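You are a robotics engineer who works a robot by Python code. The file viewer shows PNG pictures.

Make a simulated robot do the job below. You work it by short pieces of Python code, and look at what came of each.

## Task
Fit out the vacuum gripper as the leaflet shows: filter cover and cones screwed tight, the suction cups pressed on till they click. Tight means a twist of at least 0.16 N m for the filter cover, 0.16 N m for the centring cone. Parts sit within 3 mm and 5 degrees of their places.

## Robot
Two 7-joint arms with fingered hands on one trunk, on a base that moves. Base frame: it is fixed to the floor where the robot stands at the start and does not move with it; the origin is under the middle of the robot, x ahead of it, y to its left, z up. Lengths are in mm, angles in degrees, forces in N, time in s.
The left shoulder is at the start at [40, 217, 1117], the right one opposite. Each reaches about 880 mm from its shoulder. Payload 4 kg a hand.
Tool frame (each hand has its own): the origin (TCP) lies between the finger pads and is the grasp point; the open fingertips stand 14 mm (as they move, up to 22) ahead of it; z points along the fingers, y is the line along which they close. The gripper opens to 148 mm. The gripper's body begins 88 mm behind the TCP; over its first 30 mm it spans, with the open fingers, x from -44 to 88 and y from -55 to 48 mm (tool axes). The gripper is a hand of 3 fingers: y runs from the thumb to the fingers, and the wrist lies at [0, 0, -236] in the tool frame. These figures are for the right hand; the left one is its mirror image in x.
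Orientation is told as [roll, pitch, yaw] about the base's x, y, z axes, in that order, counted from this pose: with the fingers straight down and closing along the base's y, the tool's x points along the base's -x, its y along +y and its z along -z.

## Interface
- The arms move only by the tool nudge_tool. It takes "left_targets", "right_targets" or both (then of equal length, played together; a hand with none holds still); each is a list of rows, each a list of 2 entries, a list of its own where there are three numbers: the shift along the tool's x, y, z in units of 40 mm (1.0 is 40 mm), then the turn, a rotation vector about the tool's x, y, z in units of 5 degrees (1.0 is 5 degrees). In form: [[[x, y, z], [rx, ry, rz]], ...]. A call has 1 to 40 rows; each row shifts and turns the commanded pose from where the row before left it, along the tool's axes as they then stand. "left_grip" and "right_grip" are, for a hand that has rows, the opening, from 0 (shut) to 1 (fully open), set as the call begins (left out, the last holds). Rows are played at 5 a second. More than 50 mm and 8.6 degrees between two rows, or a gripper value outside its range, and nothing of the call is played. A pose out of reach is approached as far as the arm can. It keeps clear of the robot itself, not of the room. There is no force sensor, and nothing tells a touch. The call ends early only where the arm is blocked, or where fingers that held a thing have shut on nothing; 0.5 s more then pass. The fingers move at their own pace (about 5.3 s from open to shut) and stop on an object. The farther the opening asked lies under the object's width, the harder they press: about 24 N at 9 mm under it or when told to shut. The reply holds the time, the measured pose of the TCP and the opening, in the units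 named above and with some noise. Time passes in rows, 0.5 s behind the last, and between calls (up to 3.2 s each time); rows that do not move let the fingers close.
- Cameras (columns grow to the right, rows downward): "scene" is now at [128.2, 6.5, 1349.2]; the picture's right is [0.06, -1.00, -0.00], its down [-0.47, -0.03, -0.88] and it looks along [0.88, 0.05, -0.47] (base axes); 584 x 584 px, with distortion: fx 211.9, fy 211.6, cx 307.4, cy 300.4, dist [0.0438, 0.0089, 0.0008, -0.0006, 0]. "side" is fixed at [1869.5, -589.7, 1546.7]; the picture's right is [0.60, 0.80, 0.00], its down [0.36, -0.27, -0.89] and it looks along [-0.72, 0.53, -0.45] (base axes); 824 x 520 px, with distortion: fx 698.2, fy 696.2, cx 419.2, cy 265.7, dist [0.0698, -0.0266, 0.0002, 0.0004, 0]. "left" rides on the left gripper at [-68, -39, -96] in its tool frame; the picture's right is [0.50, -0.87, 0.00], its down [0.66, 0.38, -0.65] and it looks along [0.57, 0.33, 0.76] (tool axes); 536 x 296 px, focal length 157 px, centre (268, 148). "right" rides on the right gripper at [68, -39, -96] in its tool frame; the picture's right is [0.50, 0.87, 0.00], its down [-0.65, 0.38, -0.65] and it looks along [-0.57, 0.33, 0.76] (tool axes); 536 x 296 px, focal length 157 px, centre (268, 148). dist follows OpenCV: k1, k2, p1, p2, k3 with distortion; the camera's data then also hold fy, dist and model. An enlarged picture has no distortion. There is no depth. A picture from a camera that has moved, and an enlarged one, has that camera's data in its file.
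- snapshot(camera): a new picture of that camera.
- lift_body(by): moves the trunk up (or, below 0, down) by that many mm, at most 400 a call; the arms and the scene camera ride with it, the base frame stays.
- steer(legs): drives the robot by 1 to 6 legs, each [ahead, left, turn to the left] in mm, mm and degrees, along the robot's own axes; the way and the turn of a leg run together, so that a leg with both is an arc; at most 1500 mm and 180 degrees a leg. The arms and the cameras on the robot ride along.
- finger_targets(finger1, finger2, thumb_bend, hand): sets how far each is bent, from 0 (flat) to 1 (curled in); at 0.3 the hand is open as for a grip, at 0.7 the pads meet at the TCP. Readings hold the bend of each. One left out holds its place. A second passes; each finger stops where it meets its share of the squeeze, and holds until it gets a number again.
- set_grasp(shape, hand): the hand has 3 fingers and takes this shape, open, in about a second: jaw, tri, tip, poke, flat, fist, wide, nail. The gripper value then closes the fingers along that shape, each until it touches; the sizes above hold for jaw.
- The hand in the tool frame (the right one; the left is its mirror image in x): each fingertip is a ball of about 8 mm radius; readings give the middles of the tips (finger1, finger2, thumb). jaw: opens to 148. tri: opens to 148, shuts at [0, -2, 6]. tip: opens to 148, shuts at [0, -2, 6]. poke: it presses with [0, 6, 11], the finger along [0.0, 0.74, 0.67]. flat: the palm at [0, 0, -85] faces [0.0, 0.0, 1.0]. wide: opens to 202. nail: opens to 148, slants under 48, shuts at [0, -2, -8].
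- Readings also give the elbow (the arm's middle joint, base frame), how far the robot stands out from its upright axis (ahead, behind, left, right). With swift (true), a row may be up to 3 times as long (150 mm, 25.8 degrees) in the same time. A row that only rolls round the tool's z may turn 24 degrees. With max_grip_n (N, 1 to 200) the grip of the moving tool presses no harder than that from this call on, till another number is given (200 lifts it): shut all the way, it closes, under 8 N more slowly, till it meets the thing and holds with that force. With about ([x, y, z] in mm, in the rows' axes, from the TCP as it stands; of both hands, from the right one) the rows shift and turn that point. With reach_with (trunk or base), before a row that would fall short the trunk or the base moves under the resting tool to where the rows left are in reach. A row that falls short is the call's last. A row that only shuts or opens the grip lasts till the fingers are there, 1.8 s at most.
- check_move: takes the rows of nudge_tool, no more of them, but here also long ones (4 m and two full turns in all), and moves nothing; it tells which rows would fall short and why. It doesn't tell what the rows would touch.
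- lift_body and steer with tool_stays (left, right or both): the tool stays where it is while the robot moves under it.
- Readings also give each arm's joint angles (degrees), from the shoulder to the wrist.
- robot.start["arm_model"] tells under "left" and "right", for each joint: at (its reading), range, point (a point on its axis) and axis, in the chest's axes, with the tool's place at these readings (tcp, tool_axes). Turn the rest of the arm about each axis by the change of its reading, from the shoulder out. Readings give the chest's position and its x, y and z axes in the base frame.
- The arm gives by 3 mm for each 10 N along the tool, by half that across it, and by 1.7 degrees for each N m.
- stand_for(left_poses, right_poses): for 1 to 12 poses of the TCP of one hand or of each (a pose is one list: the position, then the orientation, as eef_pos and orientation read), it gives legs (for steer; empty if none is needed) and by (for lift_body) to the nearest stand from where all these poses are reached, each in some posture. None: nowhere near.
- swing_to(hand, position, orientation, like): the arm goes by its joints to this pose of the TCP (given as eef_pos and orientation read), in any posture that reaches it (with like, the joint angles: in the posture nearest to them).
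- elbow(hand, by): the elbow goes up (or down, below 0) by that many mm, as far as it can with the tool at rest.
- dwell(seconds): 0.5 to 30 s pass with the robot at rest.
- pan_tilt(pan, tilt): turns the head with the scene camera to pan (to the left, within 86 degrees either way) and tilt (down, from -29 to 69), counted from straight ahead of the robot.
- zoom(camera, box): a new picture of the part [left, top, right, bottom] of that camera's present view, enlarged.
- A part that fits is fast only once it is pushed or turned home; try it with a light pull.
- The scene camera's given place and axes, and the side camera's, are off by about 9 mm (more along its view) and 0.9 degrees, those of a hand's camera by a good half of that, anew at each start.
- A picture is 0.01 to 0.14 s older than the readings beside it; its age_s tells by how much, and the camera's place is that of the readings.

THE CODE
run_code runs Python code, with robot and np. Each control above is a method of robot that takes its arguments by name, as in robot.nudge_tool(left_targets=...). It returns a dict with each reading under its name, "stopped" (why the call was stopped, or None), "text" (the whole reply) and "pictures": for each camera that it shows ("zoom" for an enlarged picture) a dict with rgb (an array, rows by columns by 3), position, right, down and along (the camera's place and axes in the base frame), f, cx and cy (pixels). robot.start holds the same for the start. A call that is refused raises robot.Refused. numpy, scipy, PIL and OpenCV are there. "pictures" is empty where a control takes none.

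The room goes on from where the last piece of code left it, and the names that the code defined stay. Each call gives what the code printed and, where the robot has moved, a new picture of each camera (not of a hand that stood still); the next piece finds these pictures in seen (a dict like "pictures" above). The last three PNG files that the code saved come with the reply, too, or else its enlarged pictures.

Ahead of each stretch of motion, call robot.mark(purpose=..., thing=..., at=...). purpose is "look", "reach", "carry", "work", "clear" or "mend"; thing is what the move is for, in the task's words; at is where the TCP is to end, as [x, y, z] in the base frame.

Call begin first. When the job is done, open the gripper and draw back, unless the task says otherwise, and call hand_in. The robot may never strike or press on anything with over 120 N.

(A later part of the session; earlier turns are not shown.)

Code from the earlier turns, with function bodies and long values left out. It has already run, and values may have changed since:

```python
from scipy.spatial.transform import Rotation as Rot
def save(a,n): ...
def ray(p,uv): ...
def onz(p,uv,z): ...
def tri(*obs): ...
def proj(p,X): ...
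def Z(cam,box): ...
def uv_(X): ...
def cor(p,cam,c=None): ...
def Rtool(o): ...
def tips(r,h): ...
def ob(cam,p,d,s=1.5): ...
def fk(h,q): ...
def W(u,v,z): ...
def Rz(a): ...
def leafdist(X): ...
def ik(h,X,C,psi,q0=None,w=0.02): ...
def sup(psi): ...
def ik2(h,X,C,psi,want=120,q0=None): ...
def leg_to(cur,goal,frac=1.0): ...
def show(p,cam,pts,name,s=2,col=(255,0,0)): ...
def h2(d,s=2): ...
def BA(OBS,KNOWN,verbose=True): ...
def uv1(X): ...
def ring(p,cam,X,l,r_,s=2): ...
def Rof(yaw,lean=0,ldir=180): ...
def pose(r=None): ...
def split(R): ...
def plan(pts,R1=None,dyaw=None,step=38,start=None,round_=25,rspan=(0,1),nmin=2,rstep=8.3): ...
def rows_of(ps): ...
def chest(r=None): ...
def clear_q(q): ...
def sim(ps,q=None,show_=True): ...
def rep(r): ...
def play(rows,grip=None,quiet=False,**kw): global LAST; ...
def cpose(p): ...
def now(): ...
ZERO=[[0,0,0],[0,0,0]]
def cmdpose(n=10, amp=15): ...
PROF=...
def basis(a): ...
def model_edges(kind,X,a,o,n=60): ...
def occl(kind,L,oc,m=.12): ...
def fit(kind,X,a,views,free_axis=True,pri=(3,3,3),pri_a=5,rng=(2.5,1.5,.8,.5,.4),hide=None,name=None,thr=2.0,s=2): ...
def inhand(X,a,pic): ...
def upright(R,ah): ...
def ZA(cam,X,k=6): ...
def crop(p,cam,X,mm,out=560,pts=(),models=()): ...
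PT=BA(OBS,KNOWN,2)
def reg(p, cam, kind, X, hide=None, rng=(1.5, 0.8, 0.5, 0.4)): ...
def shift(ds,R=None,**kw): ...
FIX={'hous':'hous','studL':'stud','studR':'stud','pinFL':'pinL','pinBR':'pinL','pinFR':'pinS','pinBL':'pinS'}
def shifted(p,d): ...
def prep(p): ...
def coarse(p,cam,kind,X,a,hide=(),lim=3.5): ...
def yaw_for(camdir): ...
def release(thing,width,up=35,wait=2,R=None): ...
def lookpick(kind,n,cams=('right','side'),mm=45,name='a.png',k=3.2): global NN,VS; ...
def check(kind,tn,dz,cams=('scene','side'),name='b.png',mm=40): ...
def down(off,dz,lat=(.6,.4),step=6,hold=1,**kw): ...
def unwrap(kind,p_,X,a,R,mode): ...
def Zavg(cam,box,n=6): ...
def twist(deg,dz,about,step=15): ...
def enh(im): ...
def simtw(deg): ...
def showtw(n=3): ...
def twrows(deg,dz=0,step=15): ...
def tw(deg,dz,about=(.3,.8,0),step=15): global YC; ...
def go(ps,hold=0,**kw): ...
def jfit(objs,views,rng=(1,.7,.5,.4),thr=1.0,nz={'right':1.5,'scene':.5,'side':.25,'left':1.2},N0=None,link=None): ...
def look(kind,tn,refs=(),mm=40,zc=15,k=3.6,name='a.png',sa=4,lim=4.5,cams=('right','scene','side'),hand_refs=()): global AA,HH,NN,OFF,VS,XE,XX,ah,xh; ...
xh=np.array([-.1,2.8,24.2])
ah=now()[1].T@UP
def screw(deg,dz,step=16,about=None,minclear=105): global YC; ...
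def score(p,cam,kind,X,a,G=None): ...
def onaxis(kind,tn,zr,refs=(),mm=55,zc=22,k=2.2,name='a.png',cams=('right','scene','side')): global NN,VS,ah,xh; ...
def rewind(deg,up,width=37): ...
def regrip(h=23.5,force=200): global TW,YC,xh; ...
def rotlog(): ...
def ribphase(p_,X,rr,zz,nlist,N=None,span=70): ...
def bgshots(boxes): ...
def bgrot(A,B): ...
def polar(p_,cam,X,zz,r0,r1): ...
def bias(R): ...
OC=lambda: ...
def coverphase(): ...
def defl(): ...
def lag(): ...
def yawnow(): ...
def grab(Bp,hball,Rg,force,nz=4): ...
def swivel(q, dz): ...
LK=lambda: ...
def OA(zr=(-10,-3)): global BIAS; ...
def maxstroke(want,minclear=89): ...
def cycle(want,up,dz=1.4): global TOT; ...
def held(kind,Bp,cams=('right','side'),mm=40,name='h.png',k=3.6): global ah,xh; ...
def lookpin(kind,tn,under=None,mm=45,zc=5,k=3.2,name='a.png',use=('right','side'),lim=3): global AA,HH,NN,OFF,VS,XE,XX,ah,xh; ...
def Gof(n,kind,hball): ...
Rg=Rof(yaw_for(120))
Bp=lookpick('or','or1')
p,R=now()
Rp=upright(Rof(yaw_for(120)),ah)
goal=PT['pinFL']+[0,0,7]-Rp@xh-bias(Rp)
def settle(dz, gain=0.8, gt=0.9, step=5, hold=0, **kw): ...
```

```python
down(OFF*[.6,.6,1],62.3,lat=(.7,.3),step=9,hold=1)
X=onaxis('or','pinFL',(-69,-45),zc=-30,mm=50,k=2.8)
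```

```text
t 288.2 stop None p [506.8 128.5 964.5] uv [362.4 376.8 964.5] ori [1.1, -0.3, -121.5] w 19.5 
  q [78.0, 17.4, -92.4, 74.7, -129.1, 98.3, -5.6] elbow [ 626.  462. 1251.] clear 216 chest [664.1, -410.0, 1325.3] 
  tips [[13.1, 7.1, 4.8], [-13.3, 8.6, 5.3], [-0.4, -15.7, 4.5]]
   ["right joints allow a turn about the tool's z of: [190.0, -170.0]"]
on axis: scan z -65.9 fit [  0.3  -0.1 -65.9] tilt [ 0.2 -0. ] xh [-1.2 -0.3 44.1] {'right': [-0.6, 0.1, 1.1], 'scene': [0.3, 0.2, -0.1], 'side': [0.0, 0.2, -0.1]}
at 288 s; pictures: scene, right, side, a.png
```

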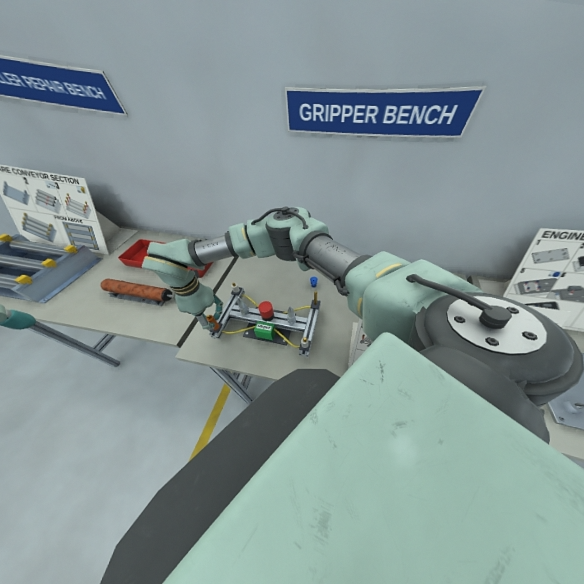

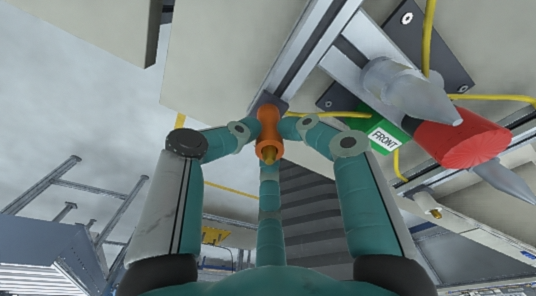

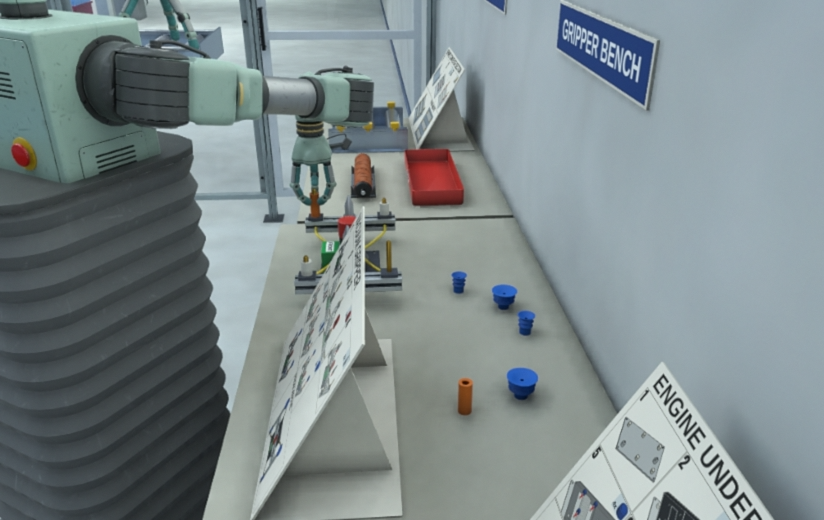

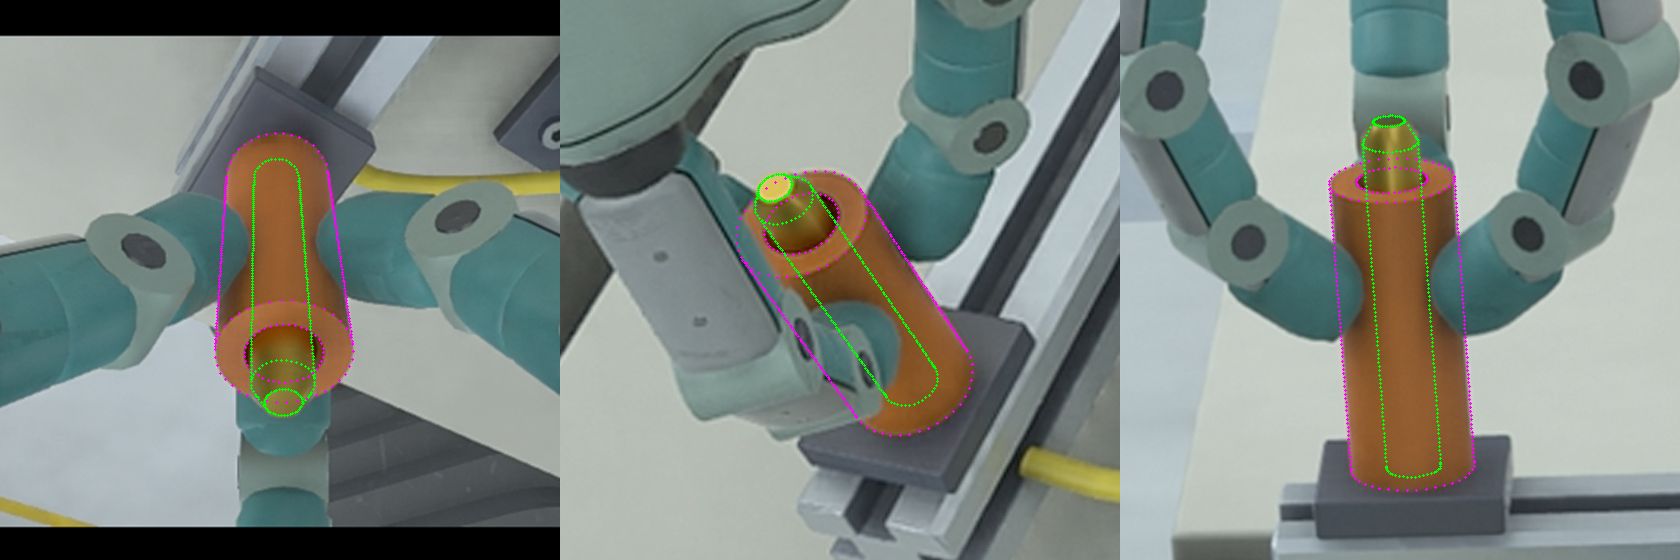

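```python
release('long spacer',40,up=45)
Rg=Rof(yaw_for(120));G=Gof('or2','or',42)
robot.mark(purpose='reach',thing='long spacer',at=G.round().tolist())
ps=plan([W(378,388,1040),W(750,635,1040),G+W(-15,8,105),G+[0,0,40]],Rg,start=now());sim(ps)
go(ps,1)
X=check('or','pinFL',-66,mm=45);PT['spFL']=X;FIX['spFL']='or'
Bp=lookpick('or','or2')
```

```text
sim n 23 end [  87.  111. -118.   96. -112.   69.  -67.] elbow [1155.  434. 1317.] clear end 133 min 133 err 0.0
t 296.8 stop None p [1199.4   -5.1  938.7] uv [1021.1  629.3  938.7] ori [0.1, -0.2, -122.0] w 41.9 
  q [87.7, 112.4, -118.0, 97.3, -112.7, 70.6, -67.4] elbow [1161.  430. 1315.] clear 132 chest [668.1, -412.3, 1325.9] 
  tips [[24.2, 13.9, 6.6], [-24.5, 13.2, 5.6], [0.9, -27.5, 5.0]]
   ["right joints allow a turn about the tool's z of: [270.0, -110.0]"]
  off goal [ 1.9 -2.6  0.5] [ 1.6 -2.5  1.2]
seat or pinFL [ -0.4  -0.4 -65.9] z 920.1 tilt [ 0.2 -0. ] [0.8, 0.8]
part at [1019.2  631.8  849.8] vs map [-0.3 -0.1 -0.1] cam {'right': [-1.2, -0.8, 1.2], 'side': [0.1, 0.0, 0.1]}
at 297 s; pictures: scene, right, side, b.png, a.png
```

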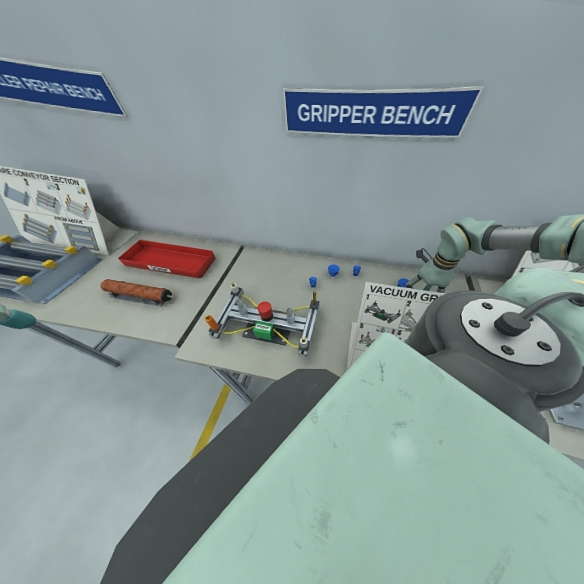

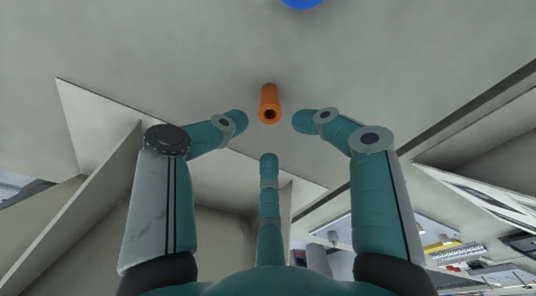

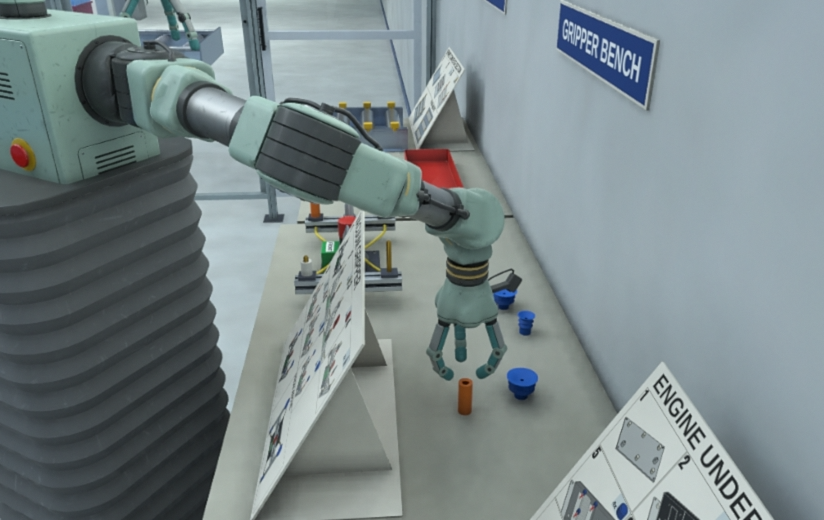

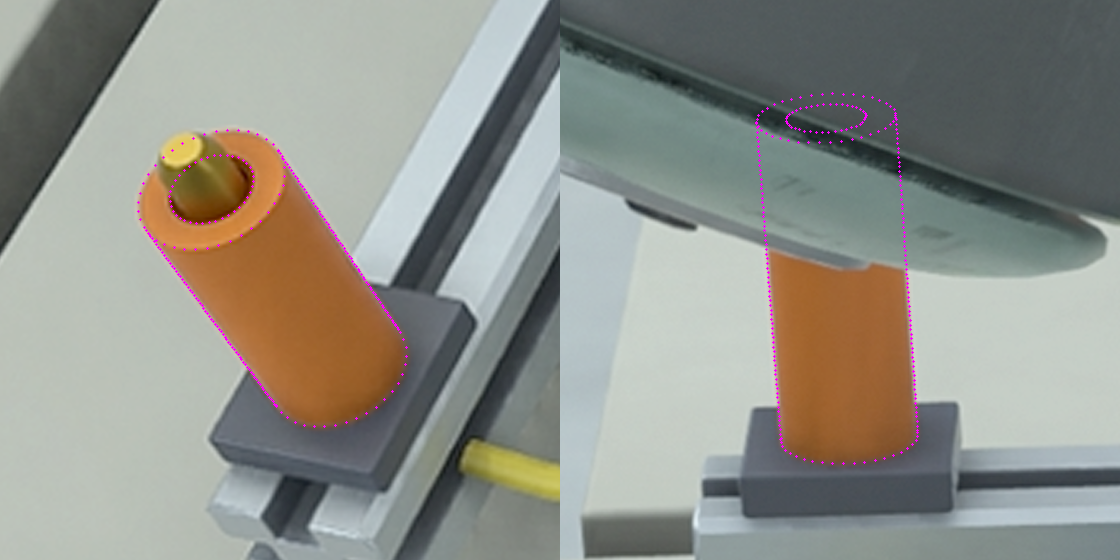

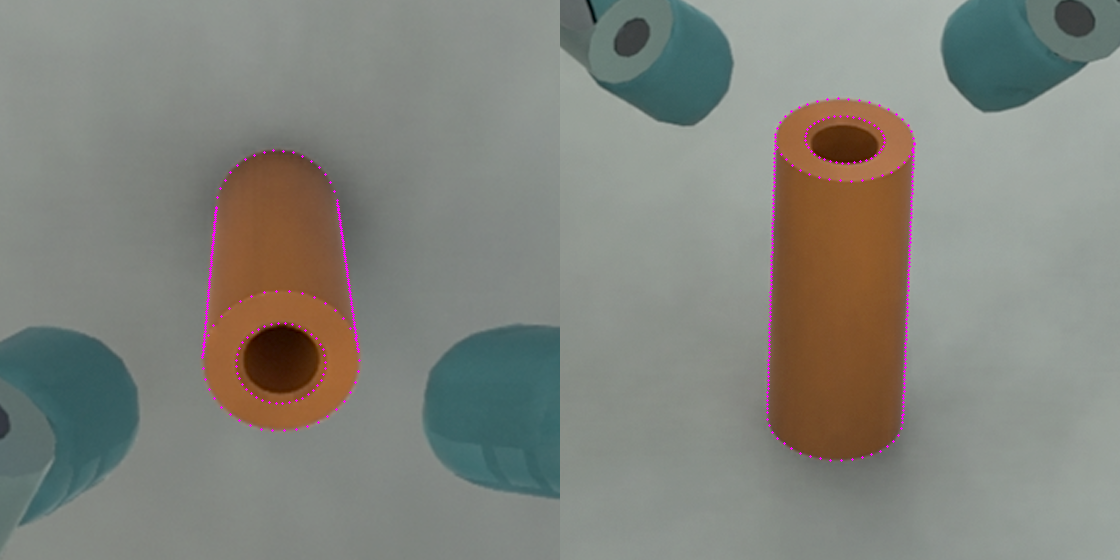

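```python
grab(Bp,42,Rg,12)
held('or',Bp,mm=45,k=3.2)
```

```text
off goal [0.4 1.1 1. ] [ 1.1 -1.4  1.6]
t 299.7 stop None p [1199.7   -2.   896.9] uv [1019.7  632.1  896.9] ori [0.1, -0.2, -122.0] w 20.1 
  q [90.6, 108.1, -128.8, 92.5, -108.5, 60.7, -64.4] elbow [1146.  453. 1308.] clear 113 chest [668.2, -412.0, 1325.8] 
  tips [[13.9, 8.1, 6.2], [-13.0, 7.5, 4.9], [-0.2, -18.1, 5.1]]
   ["right joints allow a turn about the tool's z of: [270.0, -110.0]"]
held at [1018.2  630.7  849.6] xh [-1.   0.4 46.3] axis in hand [ 0.6 -0.5] cam {'right': [-1.3, -0.2, 0.6], 'side': [0.0, 0.0, -0.0]}
at 300 s; pictures: scene, right, side, h.png
```

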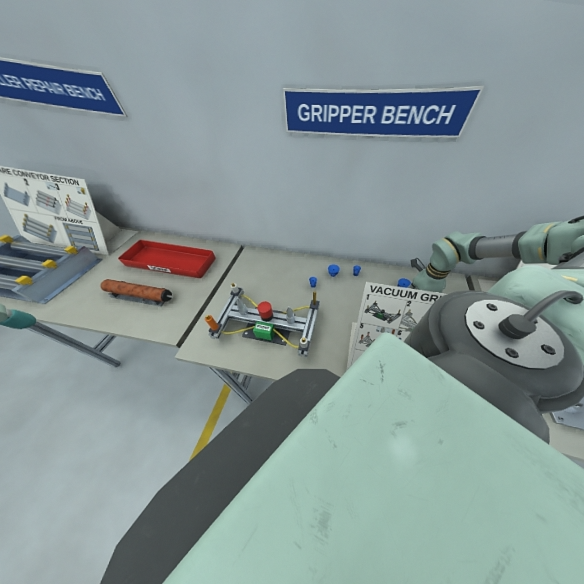

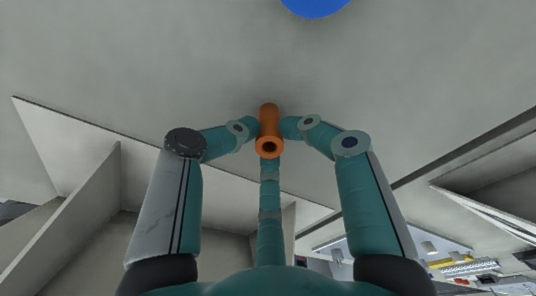

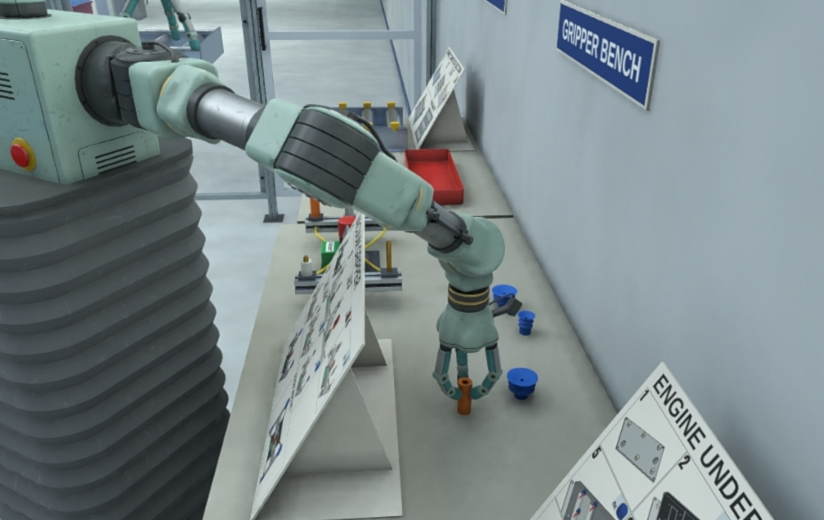

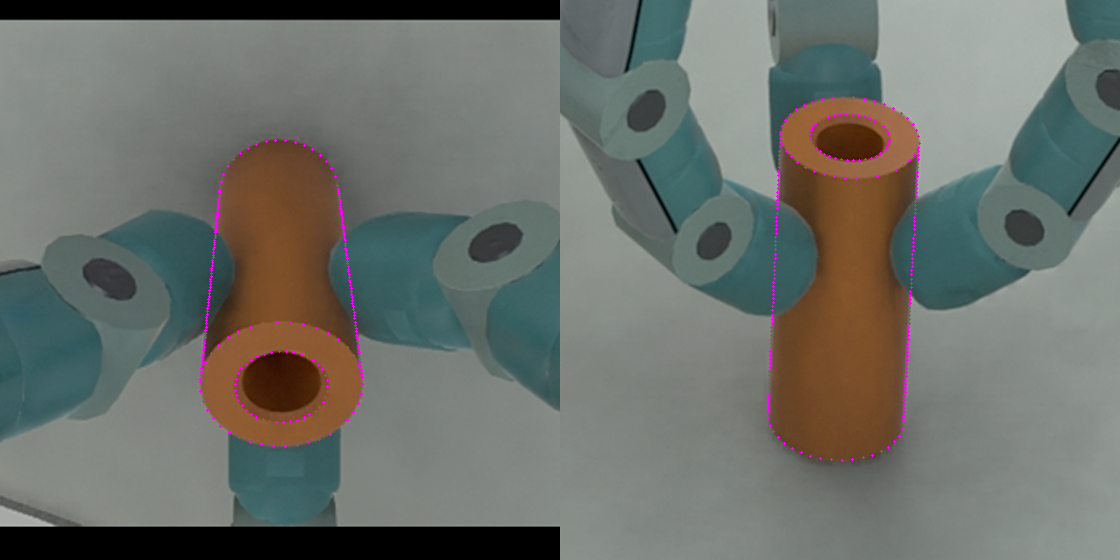

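```python
p,R=now();a2=ah+[0,.012,0];a2/=np.linalg.norm(a2);Rp=upright(Rof(yaw_for(120)),a2);goal=PT['pinBR']+[0,0,7]-Rp@xh-bias(Rp)
robot.mark(purpose='carry',thing='long spacer',at=(goal-[0,0,73]).round().tolist())
ps=plan([p+[0,0,70],W(750,620,1055),goal+[0,0,28],goal],Rp,start=(p,R),rspan=(.25,.85),round_=16);sim(ps)
go(ps,2)
lookpin('or','pinBR',zc=15,mm=52,k=2.8,use=('right','side','scene'))
```

```text
sim n 15 end [  85.   71.  -95.  117. -127.  100.  -17.] elbow [ 936.  564. 1312.] clear end 185 min 120 err 0.0
t 303.4 stop None p [ 843.3  100.  1035.6] uv [ 663.2  530.4 1035.6] ori [0.0, 0.8, -122.0] w 20.4 
  q [85.0, 72.0, -94.0, 119.1, -127.5, 100.2, -16.6] elbow [ 940.  562. 1309.] clear 179 chest [666.3, -410.1, 1323.0] 
  tips [[13.9, 7.8, 5.0], [-13.0, 7.5, 4.9], [0.4, -17.0, 4.5]]
   ["right joints allow a turn about the tool's z of: [220.0, -160.0]"]
  off goal [ 0.4 -1.7 -0.9] [ 0.9 -1.8 -2.6]
part-target [ 0.94 -1.57  5.3 ] coarse [ 1.2 -1.3  5.5] tilt [-0.9  0.1] | refs [[-0.1, -0.0, 0.0]] | cam {'right': [-0.3, -0.1, -0.6], 'scene': [0.3, 0.0, 0.0], 'side': [0.1, 0.0, -0.0]} | moved in hand [ 0.3 -0.2  0.5] xh [-1.2  0.7 45.7] [ 0.8 -0.8]
at 303 s; pictures: scene, right, side, a.png
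```

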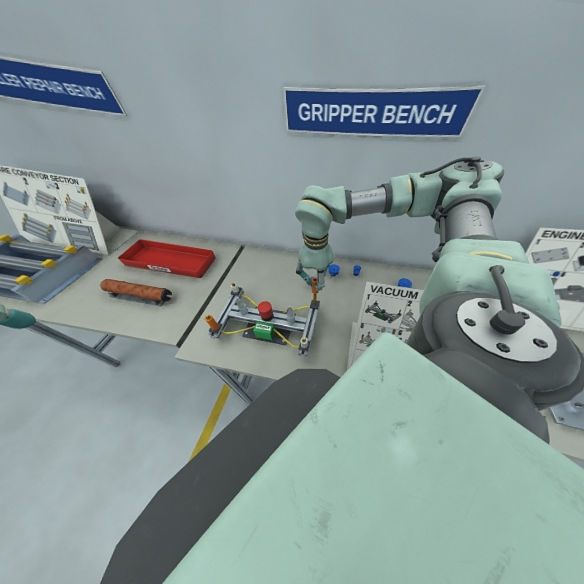

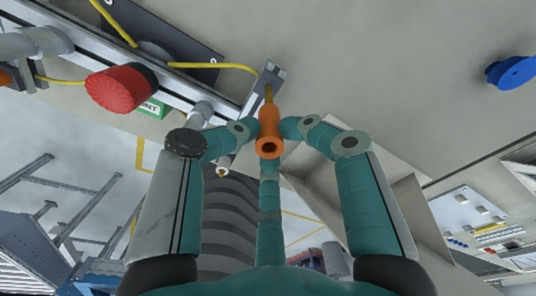

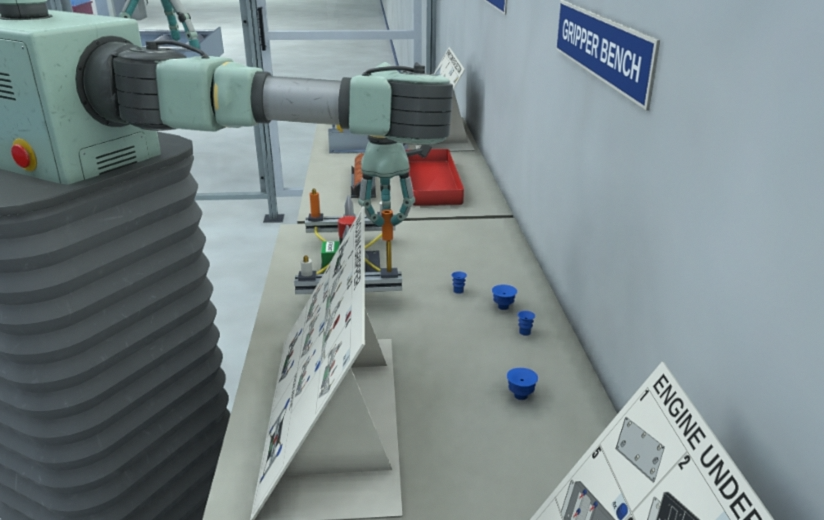

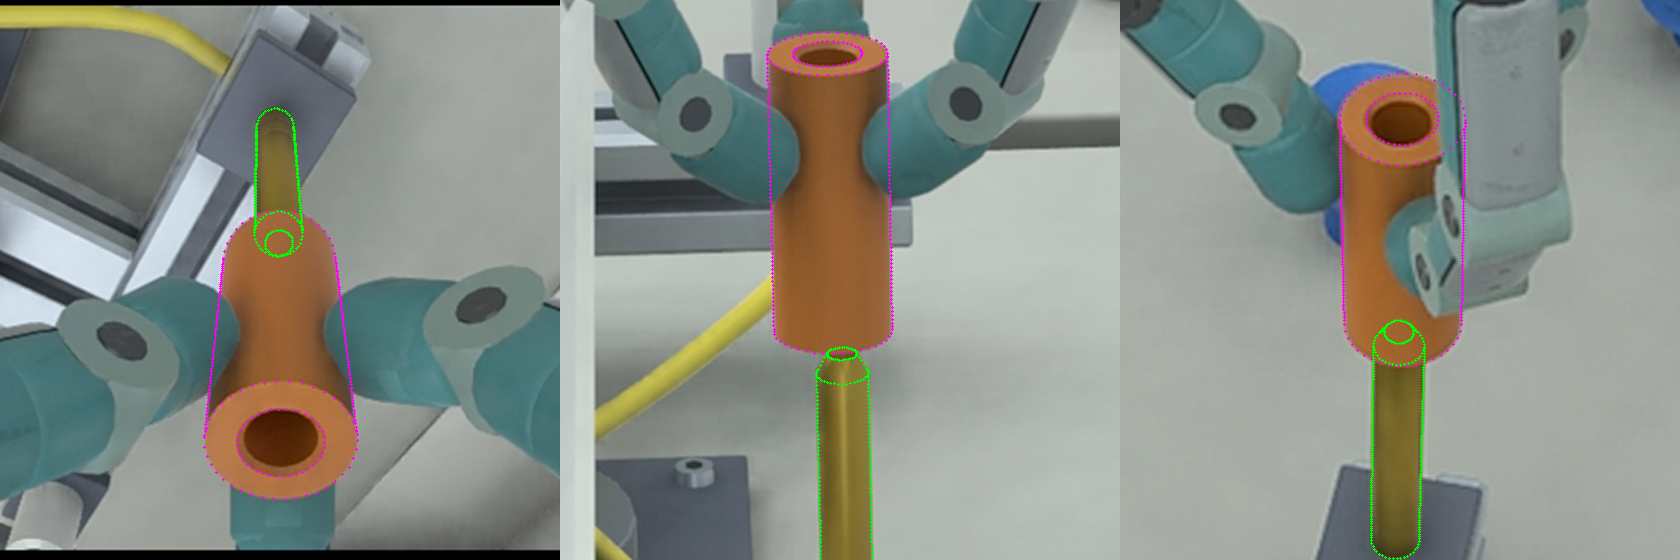

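```python
settle(OFF[2]+3,gain=.5)
lookpin('or','pinBR',zc=10,mm=52,k=2.8,use=('right','side','scene'))
```

```text
t 304.4 stop None p [ 846.   101.5 1029.4] uv [ 664.7  533.1 1029.4] ori [-0.4, 0.9, -122.0] w 20.5 
  q [83.8, 72.3, -93.9, 119.0, -127.7, 98.5, -16.1] elbow [ 946.  562. 1307.] clear 174 chest [666.2, -409.9, 1322.9] 
  tips [[13.9, 7.8, 5.0], [-13.8, 7.3, 5.2], [0.4, -17.0, 4.5]]
   ["right joints allow a turn about the tool's z of: [220.0, -160.0]"]
part-target [ 0.96 -0.1  -1.43] coarse [ 1.2 -0.2 -1.5] tilt [0.  0.1] | refs [[-0.1, -0.0, 0.0]] | cam {'right': [-0.1, -0.6, 0.5], 'scene': [0.5, -0.2, -0.1], 'side': [0.1, 0.1, -0.1]} | moved in hand [-0.2 -0.1  0. ] xh [-1.3  0.5 45.7] [ 0.9 -0.4]
at 304 s; pictures: scene, right, side, a.png
```

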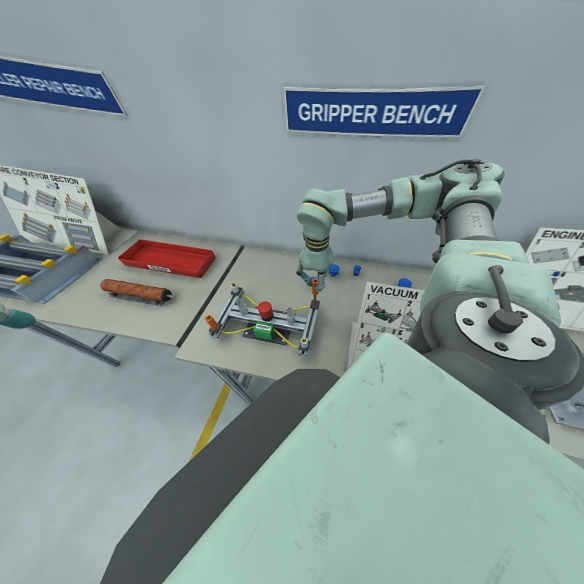

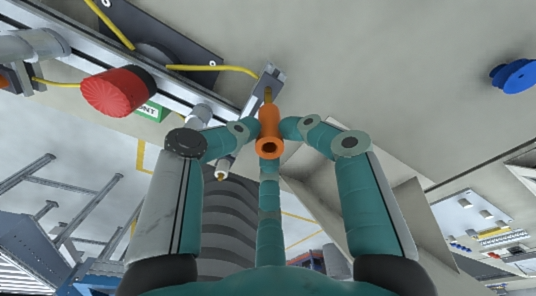

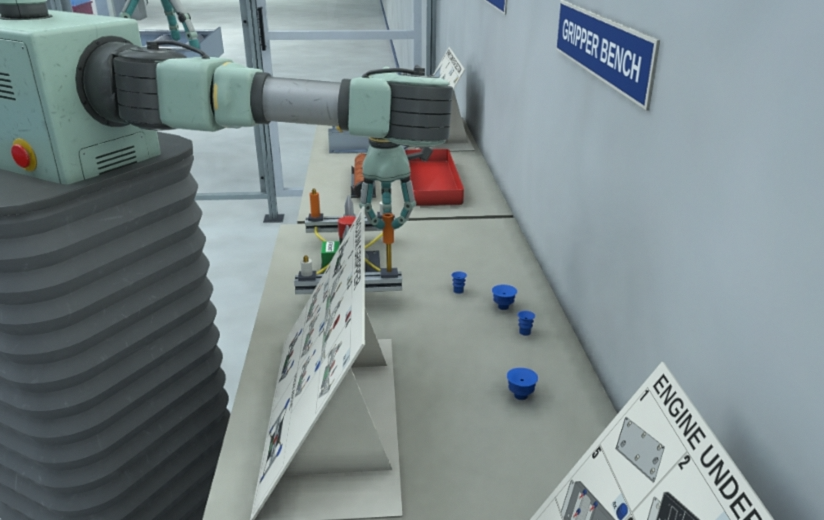

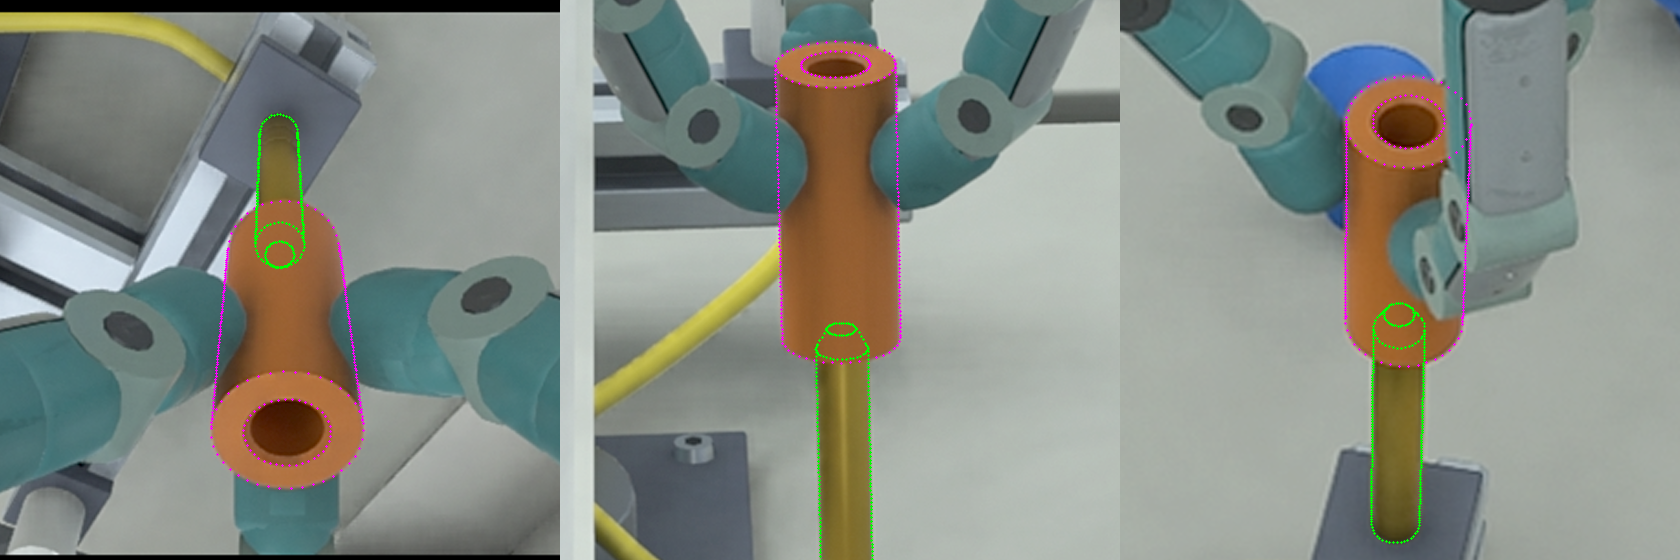

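```python
down(OFF*[.9,.9,1],64.2,lat=(.7,.3),step=9,hold=1)
X=onaxis('or','pinBR',(-69,-45),zc=-30,mm=50,k=2.8)
print(PROF['sm']);print(PROF['big'])
ims=[]
for n,kd in (('smA','sm'),('bigA','big'),('bigB','big')):
    B=PT[n]-[0,0,37.8];ims.append(crop(ZA('side',B+[0,0,19]),'side',B+[0,0,19],32,models=[])[0])
save(np.hstack(ims),'c.png')
```

```text
t 306.8 stop None p [845.2 102.  965.7] uv [663.8 533.1 965.7] ori [-0.4, 0.9, -122.0] w 21.0 
  q [74.9, 70.1, -95.2, 115.5, -130.7, 88.7, -11.7] elbow [ 933.  560. 1283.] clear 135 chest [666.0, -409.7, 1323.0] 
  tips [[13.9, 7.8, 5.0], [-13.7, 8.3, 5.4], [0.4, -17.0, 4.5]]
   ["right joints allow a turn about the tool's z of: [210.0, -170.0]"]
on axis: scan z -65.9 fit [ -0.4   0.2 -65.8] tilt [ 0.5 -0.1] xh [-1.1  0.4 45.2] {'right': [-1.0, -1.1, 0.8], 'scene': [0.5, -0.1, -0.1], 'side': [0.0, -0.1, -0.1]}
[(0, 11), (12.5, 11), (16.8, 13.4), (21.3, 9.5), (25.7, 14), (30, 9.5), (37.2, 15.9), (37.8, 15.9)]
[(0, 11), (12.5, 11), (16.8, 21.2), (21.3, 15), (25.7, 21.9), (30, 15), (37.2, 25), (37.8, 25)]
at 307 s; pictures: scene, right, side, a.png, c.png
```

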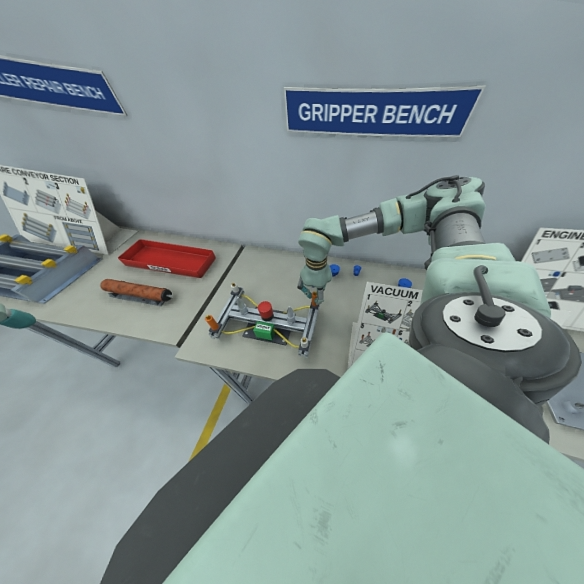

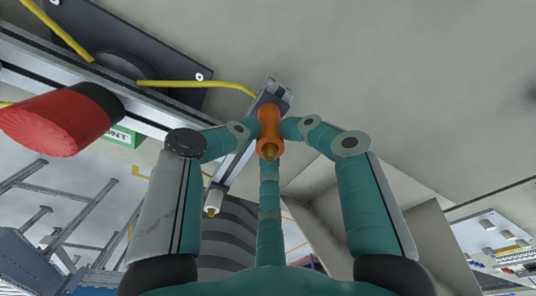

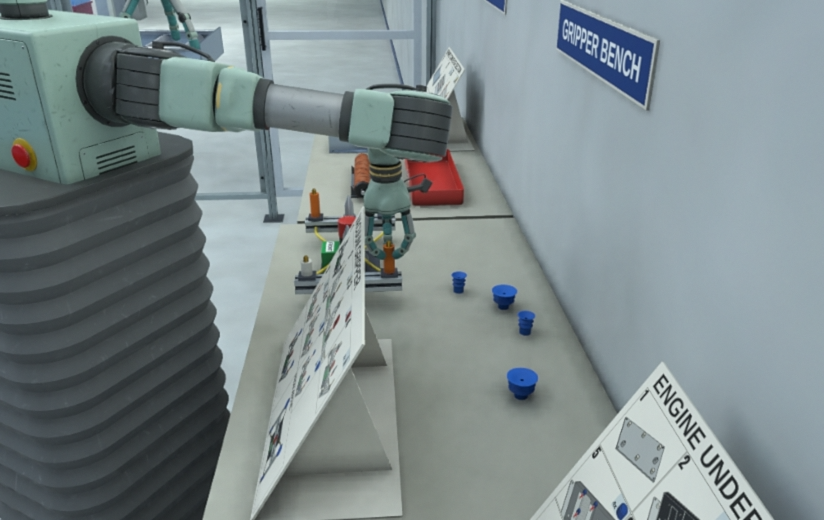

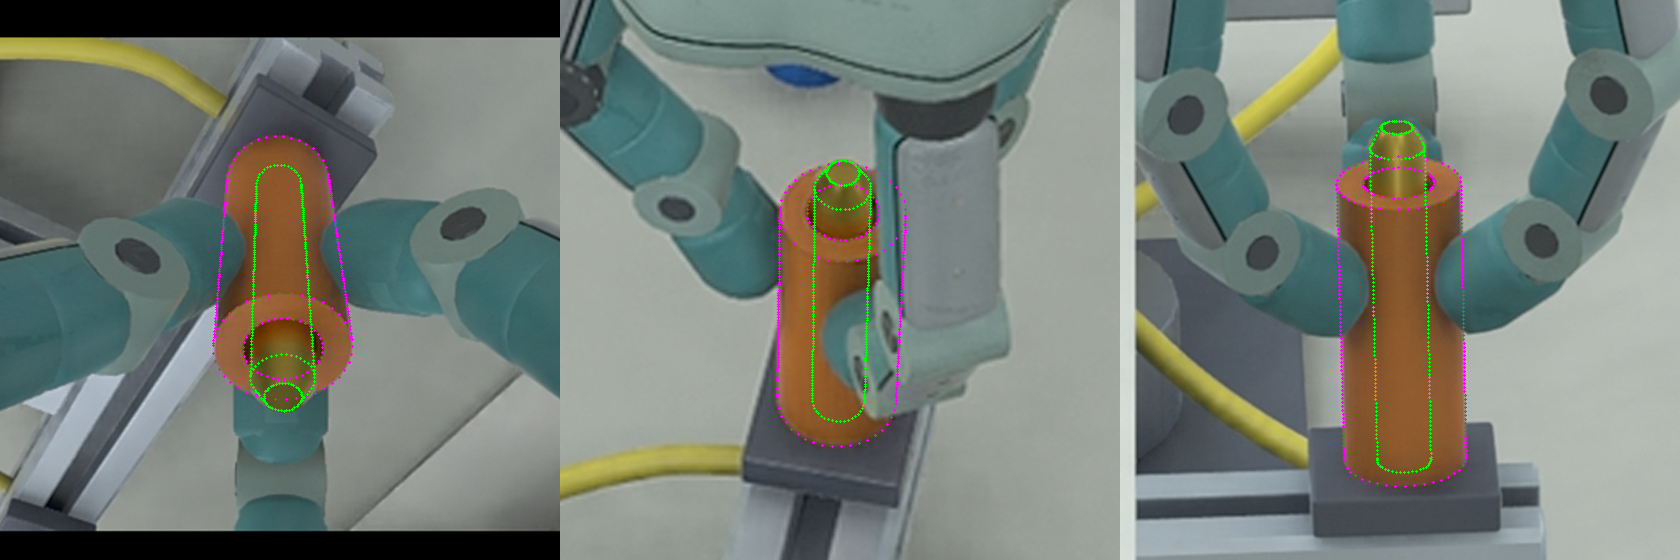

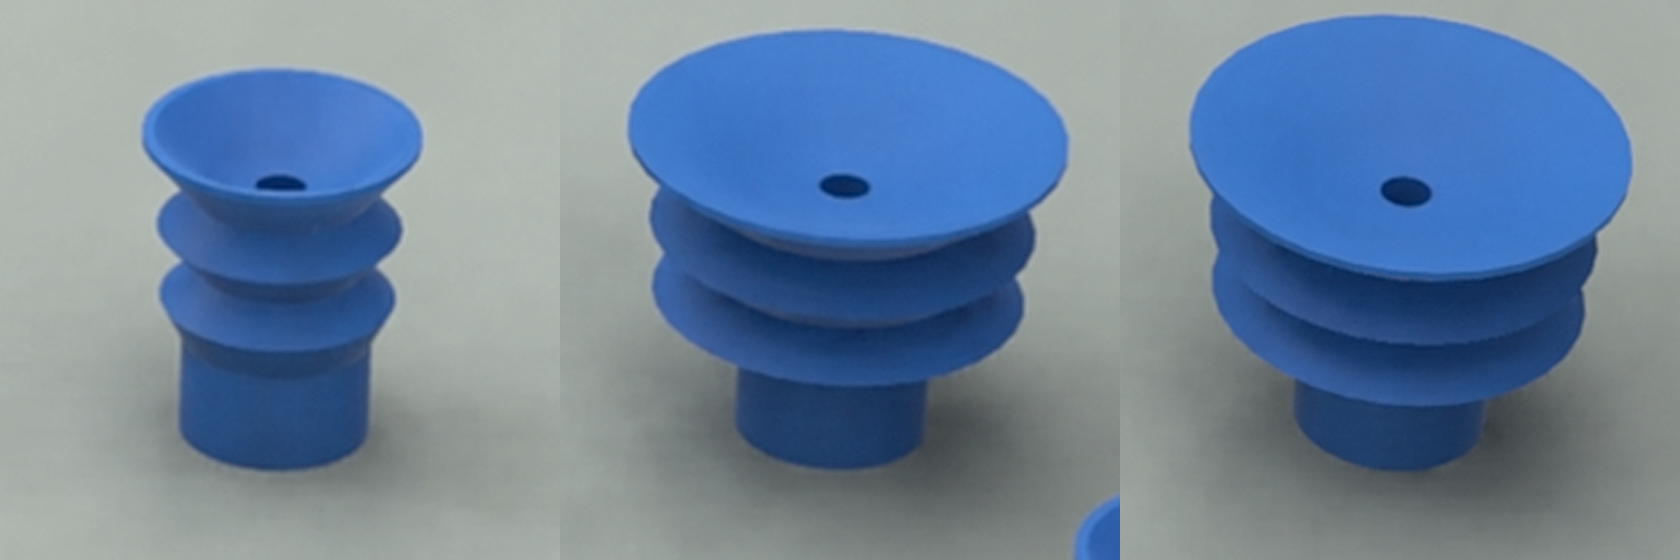

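```python
release('long spacer',50,up=45)
Rg=Rof(yaw_for(120));G=Gof('smA','sm',21.3)
robot.mark(purpose='reach',thing='small suction cup',at=G.round().tolist())
ps=plan([W(656,560,1022),G+[0,0,115],G+[0,0,45]],Rg,start=now(),round_=20);sim(ps)
print([uv1(x[0]).round().tolist() for x in ps])
go(ps,1)
X=check('or','pinBR',-66,mm=45);PT['spBR']=X;FIX['spBR']='or'
Bp=lookpick('sm','smA')
```

```text
sim n 8 end [  72.   59.  -93.   73. -117.   83.  -42.] elbow [ 866.  564. 1256.] clear end 153 min 153 err 0.0
[[663.0, 533.0, 1011.0], [660.0, 546.0, 1015.0], [653.0, 572.0, 1017.0], [646.0, 605.0, 1010.0], [638.0, 637.0, 1002.0], [631.0, 666.0, 988.0], [629.0, 675.0, 956.0], [629.0, 676.0, 933.0], [629.0, 676.0, 922.0]]
t 311.4 stop None p [889.7 242.2 921.5] uv [627.5 675.7 921.5] ori [-0.1, -0.3, -121.9] w 50.0 
  q [73.0, 59.2, -94.9, 73.3, -116.0, 81.3, -41.6] elbow [ 867.  563. 1261.] clear 158 chest [666.9, -410.1, 1325.5] 
  tips [[28.2, 16.9, 6.0], [-28.2, 16.5, 6.4], [0.3, -32.7, 6.2]]
   ["right joints allow a turn about the tool's z of: [240.0, -130.0]"]
  off goal [-1.   0.6 -3.1] [-1.5  0.1 -0.1]
seat or pinBR [ -0.8   0.5 -66.1] z 919.5 tilt [ 0.2 -0. ] [0.2, 0.2]
part at [628.9 675.4 849.7] vs map [-0.1 -0.2 -0. ] cam {'right': [-0.5, -1.4, 1.6], 'side': [0.0, 0.1, -0.0]}
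at 311 s; pictures: scene, right, side, b.png, a.png
```

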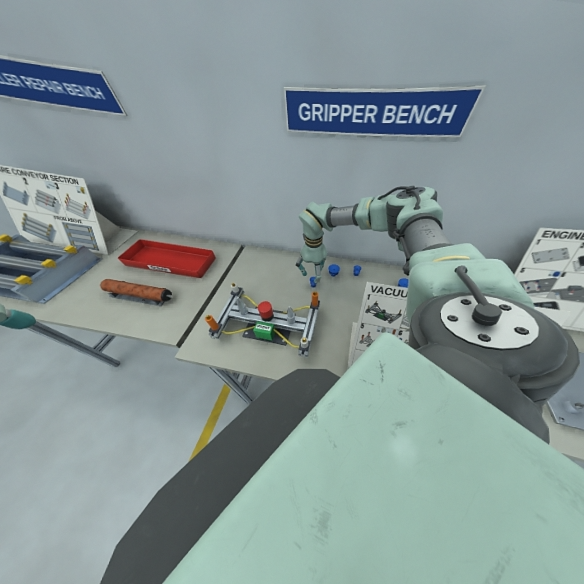

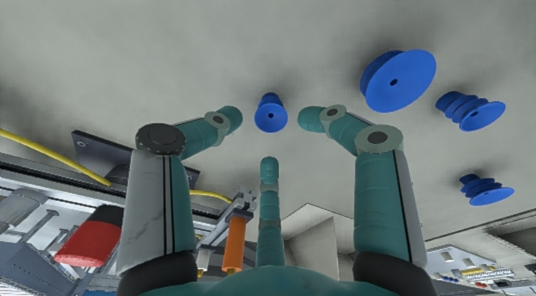

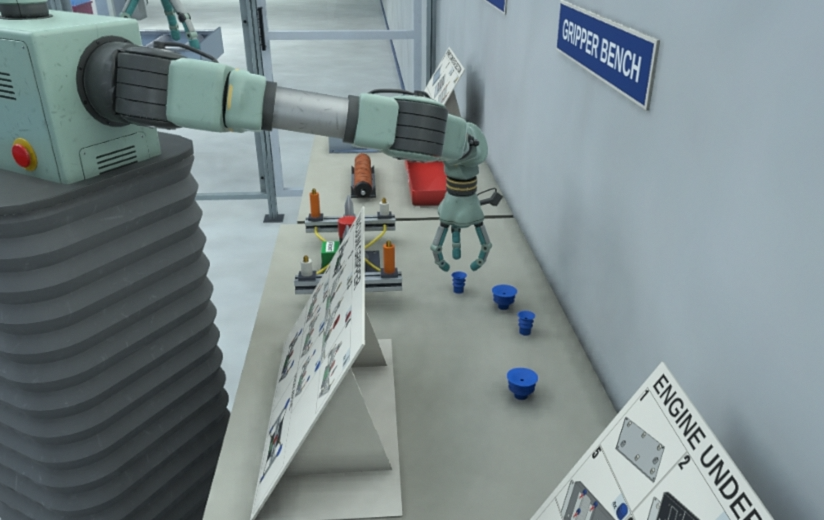

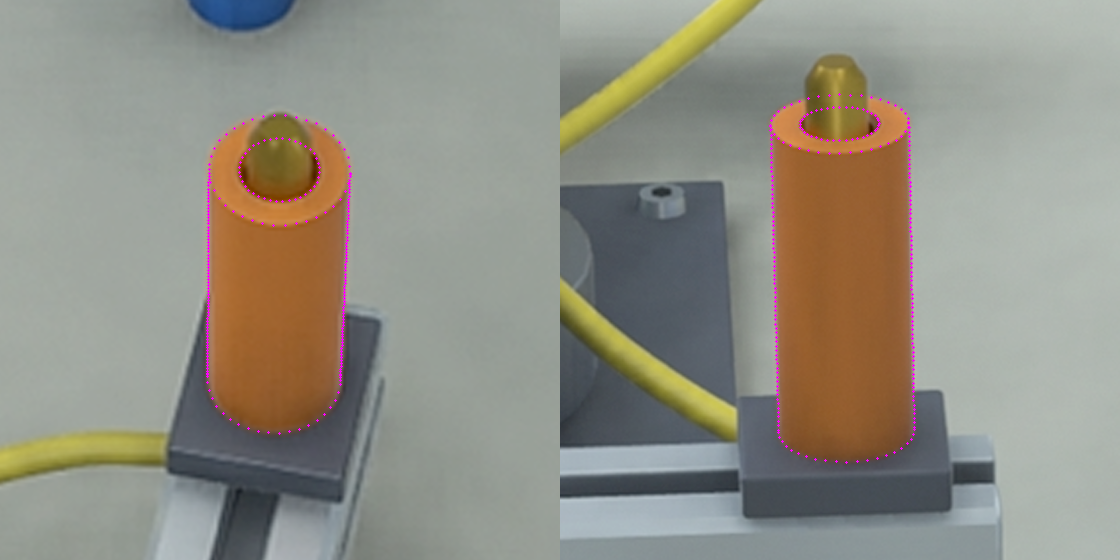

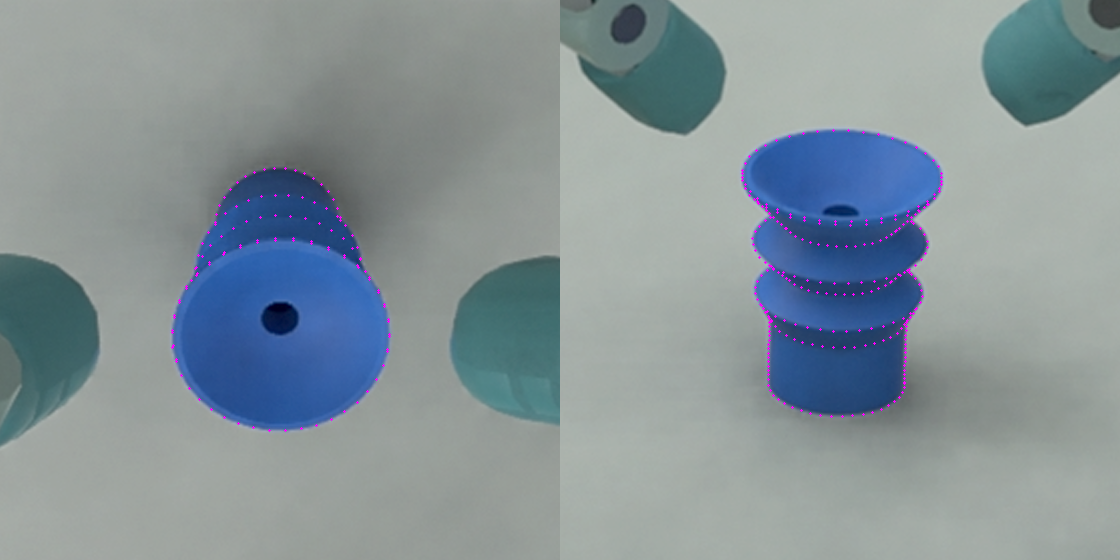

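```python
grab(Bp,22,Rg,12,nz=5)
held('sm',Bp,mm=40,k=3.4)
```

```text
off goal [ 1.  -0.3  2.6] [0.1 0.3 3.6]
t 314.3 stop None p [891.9 244.4 876.5] uv [628.2 678.7 876.5] ori [-0.2, 0.3, -121.9] w 24.2 
  q [67.6, 56.3, -93.9, 67.9, -114.8, 75.4, -41.7] elbow [ 856.  558. 1239.] clear 137 chest [666.8, -410.1, 1325.5] 
  tips [[15.4, 9.1, 5.4], [-19.6, 11.5, 4.9], [-0.1, -16.5, 5.1]]
   ["right joints allow a turn about the tool's z of: [240.0, -130.0]"]
held at [631.  675.4 851.1] xh [-2.   2.7 25.3] axis in hand [-0.4  0.7] cam {'right': [0.1, -0.8, 0.8], 'side': [0.0, 0.0, -0.0]}
at 314 s; pictures: scene, right, side, h.png
```

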